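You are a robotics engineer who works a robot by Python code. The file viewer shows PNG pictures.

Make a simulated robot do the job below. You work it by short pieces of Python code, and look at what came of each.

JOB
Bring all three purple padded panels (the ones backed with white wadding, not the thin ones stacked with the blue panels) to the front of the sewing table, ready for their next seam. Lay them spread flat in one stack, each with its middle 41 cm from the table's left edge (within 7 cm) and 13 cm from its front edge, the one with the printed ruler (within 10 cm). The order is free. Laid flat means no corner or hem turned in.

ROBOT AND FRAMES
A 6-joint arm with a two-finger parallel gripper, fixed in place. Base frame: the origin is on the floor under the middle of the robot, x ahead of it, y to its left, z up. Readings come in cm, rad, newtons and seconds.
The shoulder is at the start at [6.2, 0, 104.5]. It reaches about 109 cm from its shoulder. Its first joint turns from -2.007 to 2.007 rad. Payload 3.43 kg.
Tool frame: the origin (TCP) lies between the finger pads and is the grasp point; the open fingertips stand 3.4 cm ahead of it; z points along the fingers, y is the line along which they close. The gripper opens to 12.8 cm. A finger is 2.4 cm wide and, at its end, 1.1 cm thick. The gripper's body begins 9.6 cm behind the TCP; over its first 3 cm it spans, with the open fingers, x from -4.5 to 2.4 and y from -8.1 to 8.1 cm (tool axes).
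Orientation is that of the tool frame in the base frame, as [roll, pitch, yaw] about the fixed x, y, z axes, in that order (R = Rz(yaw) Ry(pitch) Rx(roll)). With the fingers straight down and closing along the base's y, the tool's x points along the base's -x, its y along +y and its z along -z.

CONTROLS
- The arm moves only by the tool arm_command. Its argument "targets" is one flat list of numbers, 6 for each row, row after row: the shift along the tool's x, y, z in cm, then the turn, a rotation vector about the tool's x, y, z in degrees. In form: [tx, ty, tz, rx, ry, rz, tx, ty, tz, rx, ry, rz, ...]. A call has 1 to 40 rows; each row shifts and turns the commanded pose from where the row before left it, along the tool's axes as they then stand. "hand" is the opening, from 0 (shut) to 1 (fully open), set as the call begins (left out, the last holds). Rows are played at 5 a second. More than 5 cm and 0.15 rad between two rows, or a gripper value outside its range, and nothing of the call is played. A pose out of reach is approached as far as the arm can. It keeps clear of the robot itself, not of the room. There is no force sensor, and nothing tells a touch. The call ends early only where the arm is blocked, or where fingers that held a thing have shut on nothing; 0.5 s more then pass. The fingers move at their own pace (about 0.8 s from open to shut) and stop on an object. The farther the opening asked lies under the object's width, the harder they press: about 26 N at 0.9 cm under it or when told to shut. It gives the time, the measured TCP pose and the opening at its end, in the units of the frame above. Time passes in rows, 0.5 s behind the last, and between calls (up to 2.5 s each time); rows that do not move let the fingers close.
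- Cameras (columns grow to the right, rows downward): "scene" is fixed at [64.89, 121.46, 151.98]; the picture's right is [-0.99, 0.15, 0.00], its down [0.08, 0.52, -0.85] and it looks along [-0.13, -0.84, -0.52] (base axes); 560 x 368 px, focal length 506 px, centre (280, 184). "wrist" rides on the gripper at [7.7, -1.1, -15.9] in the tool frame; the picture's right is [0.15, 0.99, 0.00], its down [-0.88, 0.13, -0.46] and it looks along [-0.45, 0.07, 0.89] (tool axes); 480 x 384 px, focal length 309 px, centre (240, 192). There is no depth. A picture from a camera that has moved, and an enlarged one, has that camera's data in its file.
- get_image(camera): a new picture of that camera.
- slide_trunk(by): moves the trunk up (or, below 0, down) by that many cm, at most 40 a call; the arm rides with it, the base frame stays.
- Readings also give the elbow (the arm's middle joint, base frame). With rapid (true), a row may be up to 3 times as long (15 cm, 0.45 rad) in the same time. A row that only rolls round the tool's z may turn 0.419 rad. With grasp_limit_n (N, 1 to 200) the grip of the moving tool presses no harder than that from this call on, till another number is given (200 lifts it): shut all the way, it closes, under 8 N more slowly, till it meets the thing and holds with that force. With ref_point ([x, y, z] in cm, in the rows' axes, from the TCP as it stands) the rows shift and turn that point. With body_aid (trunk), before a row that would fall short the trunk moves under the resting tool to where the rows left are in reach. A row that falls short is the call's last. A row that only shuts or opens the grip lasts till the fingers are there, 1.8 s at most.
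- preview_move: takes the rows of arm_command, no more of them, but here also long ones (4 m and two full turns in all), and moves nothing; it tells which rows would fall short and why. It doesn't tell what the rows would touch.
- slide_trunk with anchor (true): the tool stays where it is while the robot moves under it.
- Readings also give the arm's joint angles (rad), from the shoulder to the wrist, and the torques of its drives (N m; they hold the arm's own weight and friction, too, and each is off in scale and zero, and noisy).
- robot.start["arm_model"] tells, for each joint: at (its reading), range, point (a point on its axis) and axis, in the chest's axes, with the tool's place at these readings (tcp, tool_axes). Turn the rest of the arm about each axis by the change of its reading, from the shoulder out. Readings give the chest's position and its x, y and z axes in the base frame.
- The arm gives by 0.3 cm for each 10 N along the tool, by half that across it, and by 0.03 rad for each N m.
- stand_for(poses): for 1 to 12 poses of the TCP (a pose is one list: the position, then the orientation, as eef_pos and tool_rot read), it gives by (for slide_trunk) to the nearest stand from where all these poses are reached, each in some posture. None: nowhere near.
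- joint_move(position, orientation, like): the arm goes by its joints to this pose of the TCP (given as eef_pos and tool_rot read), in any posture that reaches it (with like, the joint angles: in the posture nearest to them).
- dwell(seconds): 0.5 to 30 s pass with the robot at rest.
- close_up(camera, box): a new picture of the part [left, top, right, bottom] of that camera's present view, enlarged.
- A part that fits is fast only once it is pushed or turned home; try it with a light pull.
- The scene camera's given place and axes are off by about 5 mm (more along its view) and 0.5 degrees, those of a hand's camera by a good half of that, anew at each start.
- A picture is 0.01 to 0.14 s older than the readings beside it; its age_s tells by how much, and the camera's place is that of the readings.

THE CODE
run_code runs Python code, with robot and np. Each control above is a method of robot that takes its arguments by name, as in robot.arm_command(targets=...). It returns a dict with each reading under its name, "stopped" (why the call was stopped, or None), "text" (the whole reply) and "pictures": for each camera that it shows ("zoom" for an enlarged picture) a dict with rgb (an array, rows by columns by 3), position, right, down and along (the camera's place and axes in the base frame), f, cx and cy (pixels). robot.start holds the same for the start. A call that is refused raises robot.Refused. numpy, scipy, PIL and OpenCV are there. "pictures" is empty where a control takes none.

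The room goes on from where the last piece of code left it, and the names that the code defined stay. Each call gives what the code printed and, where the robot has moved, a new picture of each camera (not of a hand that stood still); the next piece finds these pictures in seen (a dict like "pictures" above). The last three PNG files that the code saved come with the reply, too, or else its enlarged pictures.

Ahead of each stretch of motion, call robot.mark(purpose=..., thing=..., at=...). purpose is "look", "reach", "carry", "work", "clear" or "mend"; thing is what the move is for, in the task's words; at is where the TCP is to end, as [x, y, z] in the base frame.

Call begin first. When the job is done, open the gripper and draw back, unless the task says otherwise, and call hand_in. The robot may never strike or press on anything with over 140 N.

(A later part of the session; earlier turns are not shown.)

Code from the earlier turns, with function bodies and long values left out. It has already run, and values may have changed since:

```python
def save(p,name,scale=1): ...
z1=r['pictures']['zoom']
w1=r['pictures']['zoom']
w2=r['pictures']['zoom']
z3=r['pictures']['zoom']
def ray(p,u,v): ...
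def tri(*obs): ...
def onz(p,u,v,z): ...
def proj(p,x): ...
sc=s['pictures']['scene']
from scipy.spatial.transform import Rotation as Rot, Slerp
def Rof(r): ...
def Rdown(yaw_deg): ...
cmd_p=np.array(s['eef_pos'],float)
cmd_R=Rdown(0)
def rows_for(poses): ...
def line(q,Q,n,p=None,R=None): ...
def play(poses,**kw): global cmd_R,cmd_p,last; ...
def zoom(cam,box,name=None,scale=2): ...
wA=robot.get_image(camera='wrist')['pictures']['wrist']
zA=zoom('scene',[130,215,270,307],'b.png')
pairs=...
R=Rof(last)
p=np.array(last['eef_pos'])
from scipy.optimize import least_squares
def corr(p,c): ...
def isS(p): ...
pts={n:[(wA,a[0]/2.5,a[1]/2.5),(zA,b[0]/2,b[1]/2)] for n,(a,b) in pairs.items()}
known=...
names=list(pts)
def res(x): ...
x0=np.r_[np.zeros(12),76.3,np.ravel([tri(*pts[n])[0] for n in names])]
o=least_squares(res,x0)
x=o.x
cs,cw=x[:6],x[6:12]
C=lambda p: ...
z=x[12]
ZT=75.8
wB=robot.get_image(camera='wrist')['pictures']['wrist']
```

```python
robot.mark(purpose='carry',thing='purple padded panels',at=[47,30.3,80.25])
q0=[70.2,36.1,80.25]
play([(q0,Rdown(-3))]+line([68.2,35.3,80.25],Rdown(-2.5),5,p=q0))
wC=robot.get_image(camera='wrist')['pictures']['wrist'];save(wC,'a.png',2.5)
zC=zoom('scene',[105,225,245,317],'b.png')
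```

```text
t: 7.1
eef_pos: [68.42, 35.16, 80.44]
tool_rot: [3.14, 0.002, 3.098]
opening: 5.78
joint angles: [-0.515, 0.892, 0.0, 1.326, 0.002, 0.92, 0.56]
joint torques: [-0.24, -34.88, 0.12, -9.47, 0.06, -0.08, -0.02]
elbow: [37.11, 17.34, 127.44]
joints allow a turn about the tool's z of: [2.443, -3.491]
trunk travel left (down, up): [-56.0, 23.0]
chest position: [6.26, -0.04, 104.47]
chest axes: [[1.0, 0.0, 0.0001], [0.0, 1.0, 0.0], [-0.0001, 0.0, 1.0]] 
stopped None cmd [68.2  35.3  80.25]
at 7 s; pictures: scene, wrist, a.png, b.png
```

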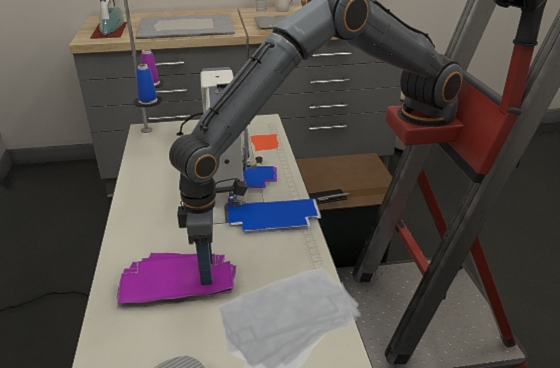

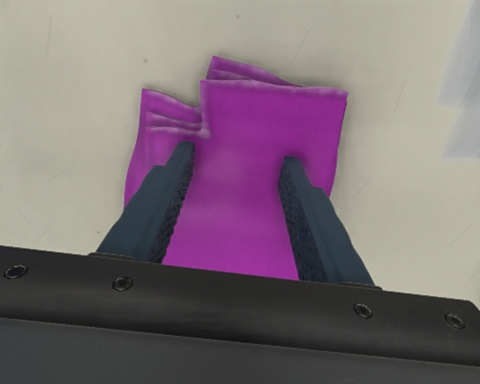

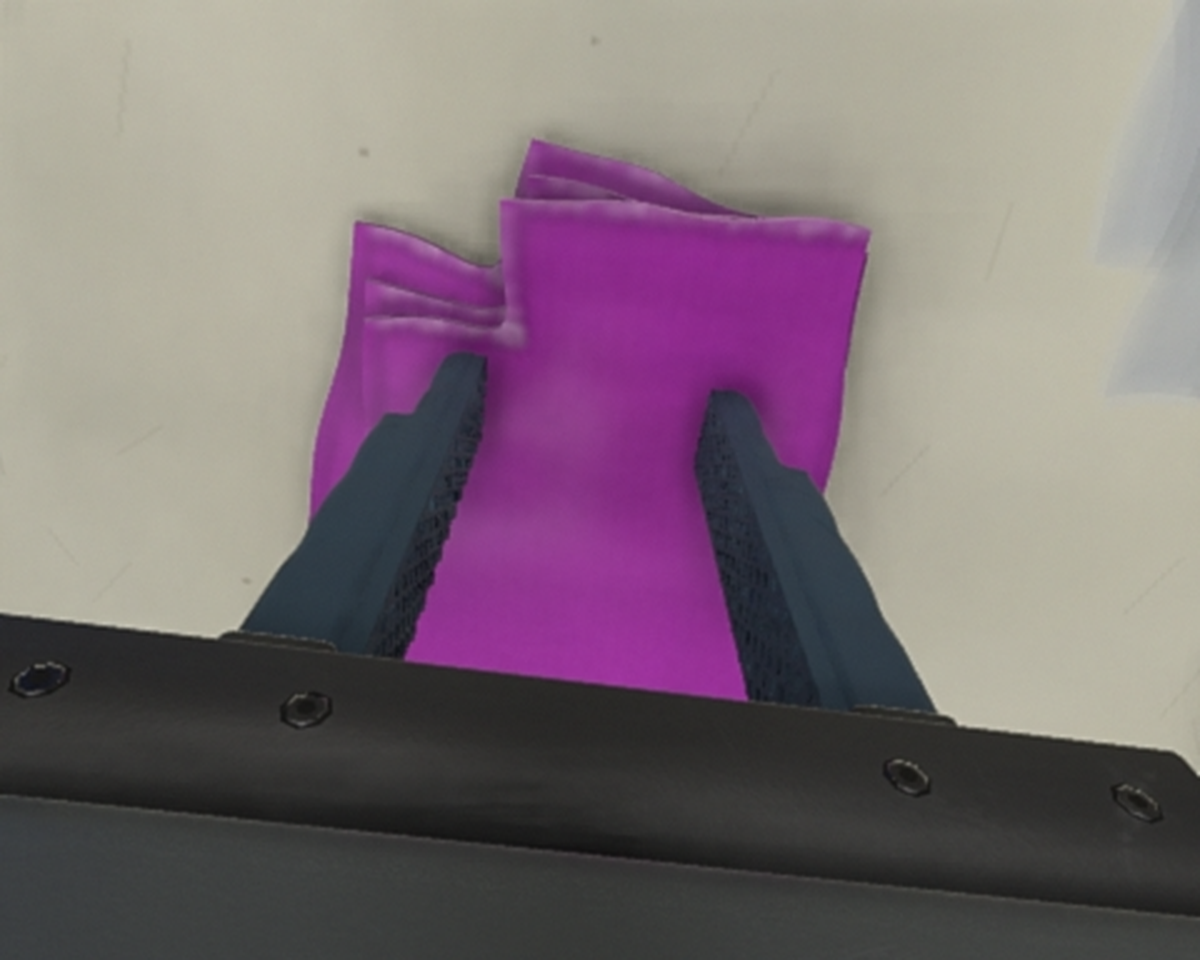

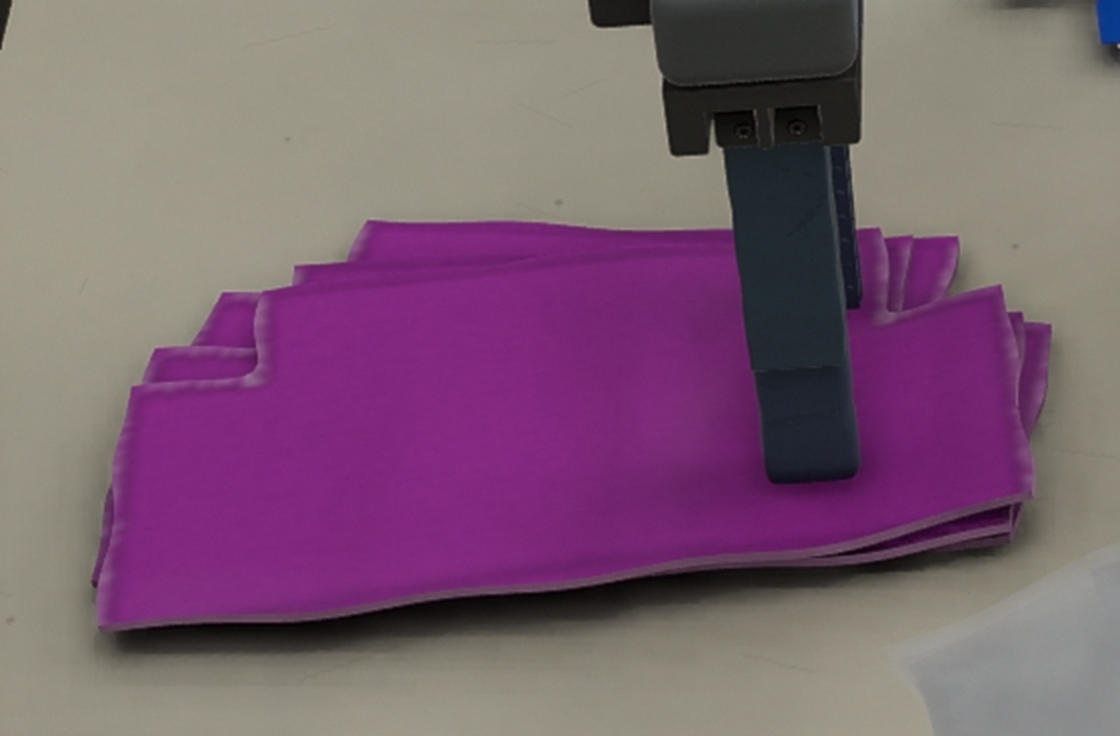

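```python
robot.mark(purpose='carry',thing='purple padded panels',at=[46.7,30.2,80.25])
a,b,c=cmd_p.copy(),np.array([56.5,30.2,80.25]),np.array([46.7,30.2,80.25]);P=[]
n=26
for i in range(1,n+1):
    t=i/n;t=t*t*(3-2*t)
    P.append(((1-t)**2*a+2*t*(1-t)*b+t*t*c,Rdown(-2.5+7*t)))
play(P)
wD=robot.get_image(camera='wrist')['pictures']['wrist'];save(wD,'a.png',2.5)
zD=zoom('scene',[195,200,345,298],'b.png')
```

```text
t: 12.6
eef_pos: [46.69, 30.12, 80.27]
tool_rot: [-3.14, 0.0, -3.062]
opening: 5.77
joint angles: [-0.639, 0.525, 0.0, 2.054, -0.002, 0.564, 0.56]
joint torques: [-0.13, -25.34, 0.43, -6.02, 0.05, -0.05, -0.05]
elbow: [25.93, 14.68, 138.93]
joints allow a turn about the tool's z of: [2.443, -3.491]
trunk travel left (down, up): [-56.0, 23.0]
chest position: [6.26, -0.04, 104.46]
chest axes: [[1.0, 0.0, 0.0], [0.0, 1.0, 0.0], [0.0, 0.0, 1.0]] 
stopped None cmd [46.7  30.2  80.25]
at 13 s; pictures: scene, wrist, a.png, b.png
```

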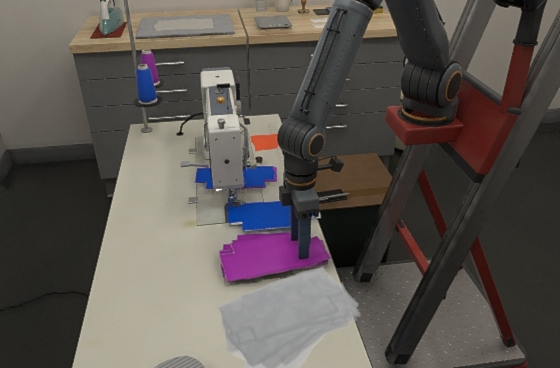

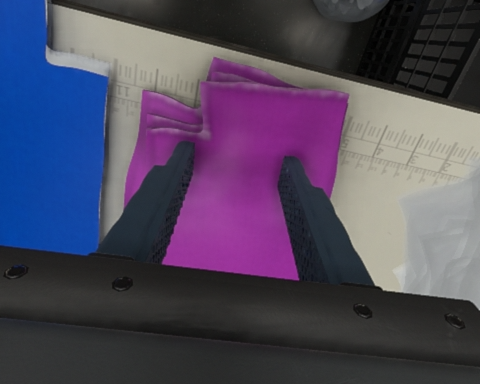

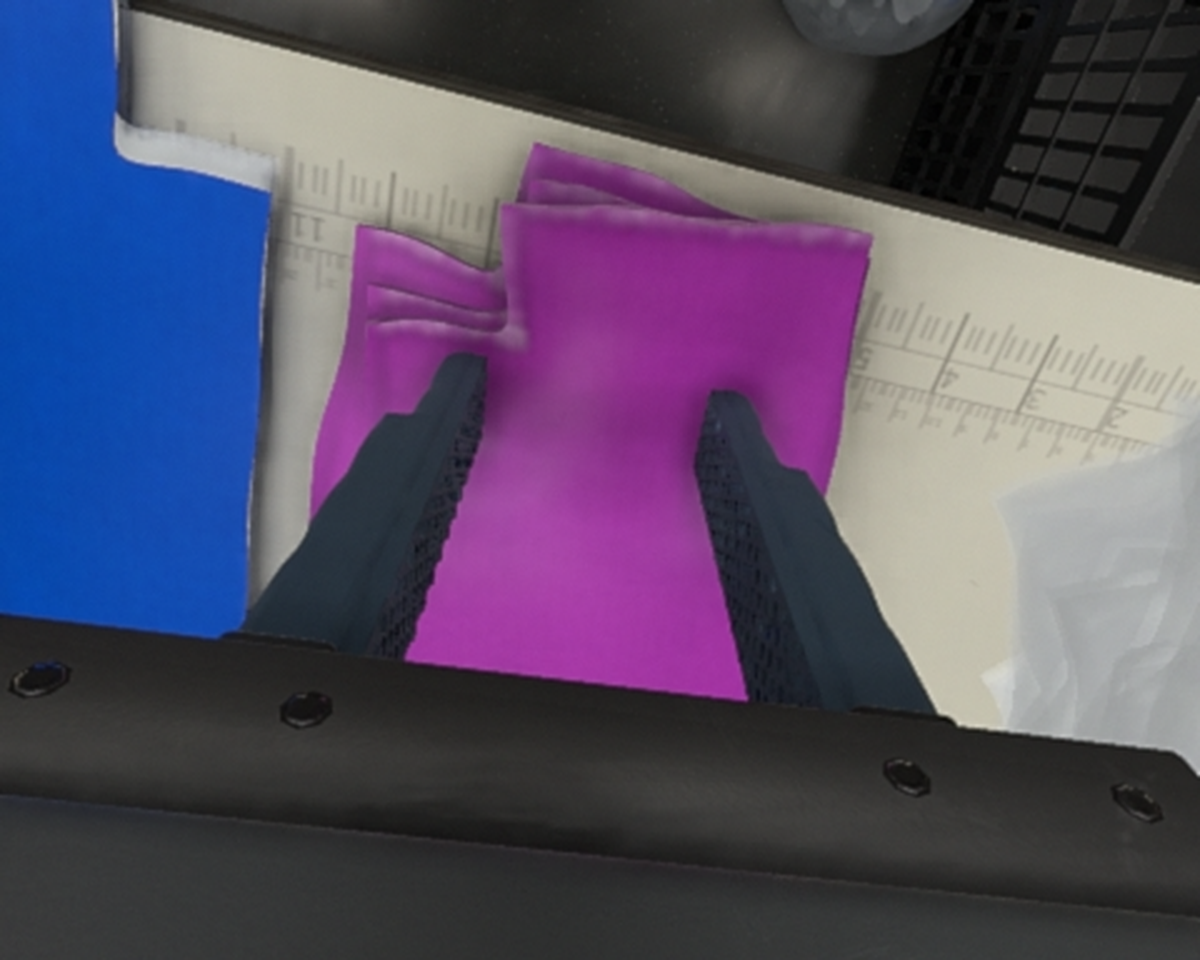

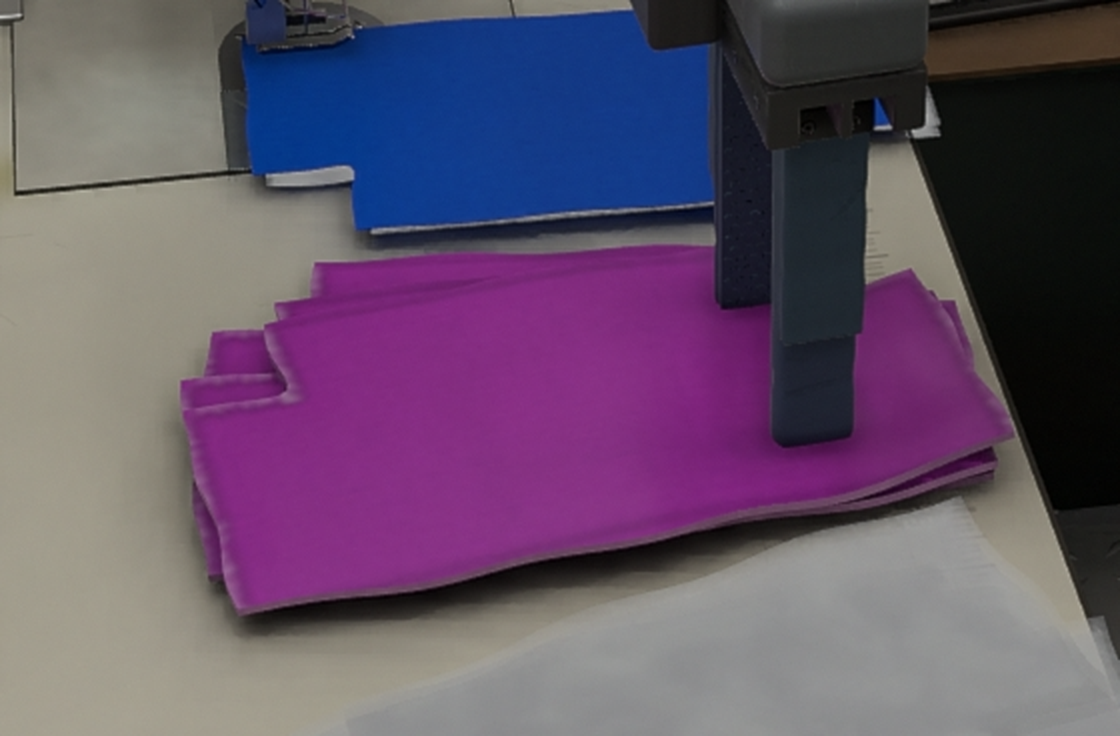

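```python
robot.mark(purpose='clear',thing='purple padded panels',at=[42,31,101])
play(line([46.7,30.2,84.5],cmd_R,4))
play(line([42,31,101],cmd_R,8),hand=1.0)
wE=robot.get_image(camera='wrist')['pictures']['wrist'];save(wE,'a.png',2.5)
zE=zoom('scene',[195,200,345,298],'b.png')
```

```text
t: 13.9
eef_pos: [46.78, 30.14, 84.55]
tool_rot: [3.141, 0.0, -3.064]
opening: 5.79
joint angles: [-0.637, 0.445, 0.0, 2.047, 0.0, 0.649, 0.559]
joint torques: [-0.39, -25.23, 0.36, -9.0, -0.04, -0.07, -0.09]
elbow: [24.0, 12.98, 140.82]
joints allow a turn about the tool's z of: [2.443, -3.491]
trunk travel left (down, up): [-56.0, 23.0]
chest position: [6.27, -0.03, 104.46]
chest axes: [[1.0, 0.0, 0.0], [0.0, 1.0, -0.0001], [0.0, 0.0001, 1.0]] 
stopped None cmd [46.7 30.2 84.5]
t: 16.0
eef_pos: [42.08, 30.83, 101.01]
tool_rot: [3.141, 0.002, -3.064]
opening: 12.82
joint angles: [-0.712, 0.134, 0.0, 2.009, 0.0, 0.997, 0.634]
joint torques: [-0.01, -18.98, -0.06, -11.75, 0.11, 0.02, -0.09]
elbow: [13.62, 6.25, 145.43]
joints allow a turn about the tool's z of: [2.269, -3.491]
trunk travel left (down, up): [-56.0, 23.0]
chest position: [6.27, -0.03, 104.46]
chest axes: [[1.0, 0.0, 0.0], [0.0, 1.0, -0.0001], [0.0, 0.0001, 1.0]] 
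stopped None cmd [ 42.  31. 101.]
at 16 s; pictures: scene, wrist, a.png, b.png
```

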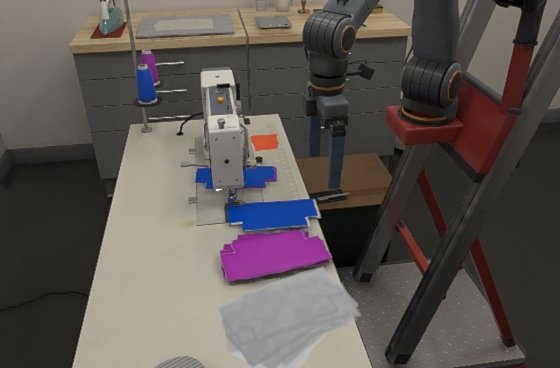

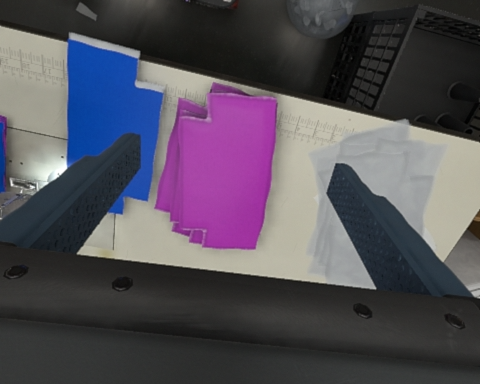

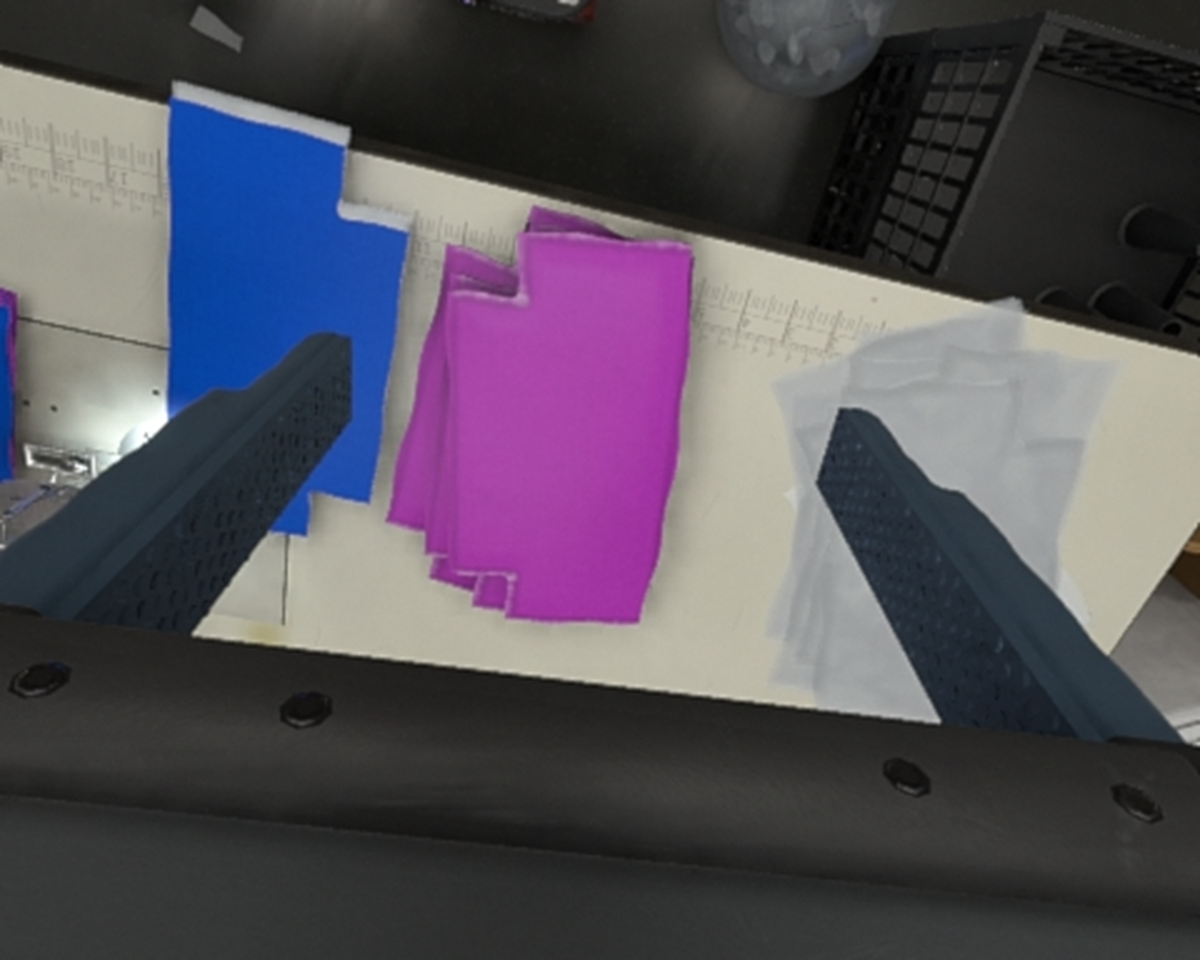

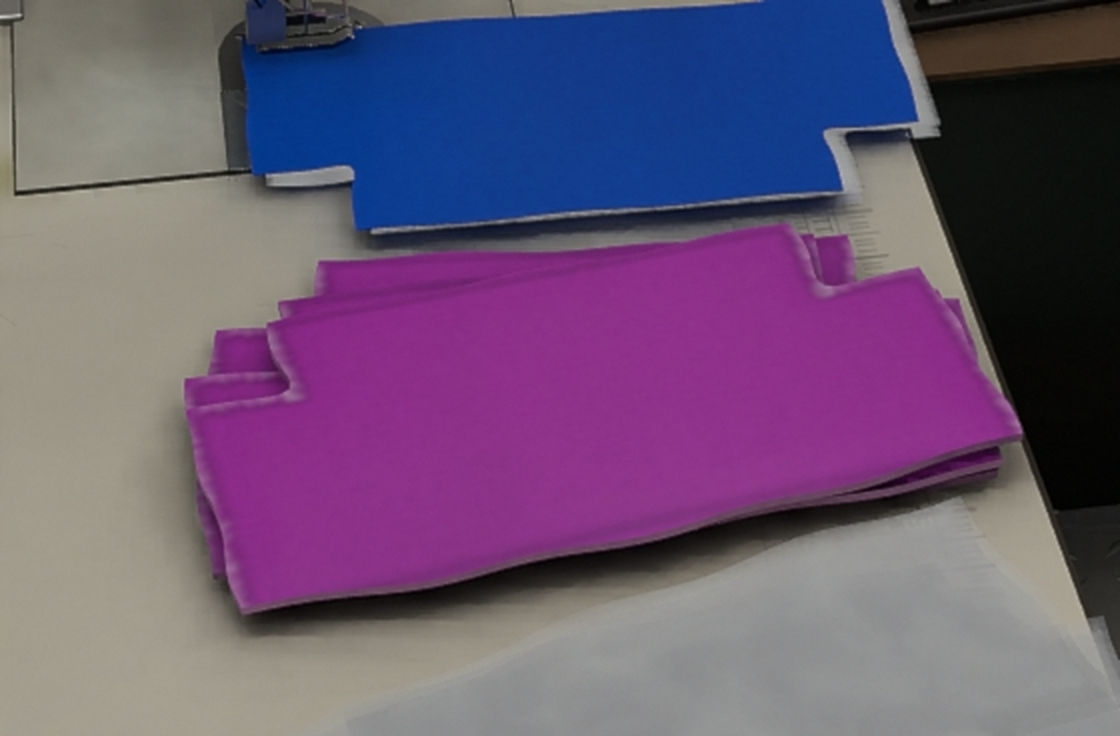

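```python
W=C(wE);g=lambda u,v,h:onz(W,u/2.5,v/2.5,ZT+h)
fx=np.mean([g(0,65,0)[0],g(800,249,0)[0]]);ly=np.mean([g(1199,522,0)[1],g(1110,652,0)[1]]);print(fx,ly)
for n,e,f,h in [('top',(451,291),(447,570),1.6),('mid',(455,275),(426,553),1.0),('bot',(447,245),(387,520),.4)]:
    e,f=g(*e,h)[:2],g(*f,h)[:2];d=(f-e)/np.linalg.norm(f-e);m=(e+f)/2+6.4*np.array([-d[1],d[0]])
    print(n,'from left',round(ly-m[1],1),'from front',round(m[0]-fx,1))
```

```text
39.64 70.735
top from left 39.5 from front 13.4
mid from left 40.2 from front 13.3
bot from left 41.9 from front 12.7
at 16 s; pictures: none, as the robot has not moved
```

Request:
hand_in()

```text
Handed in.
```

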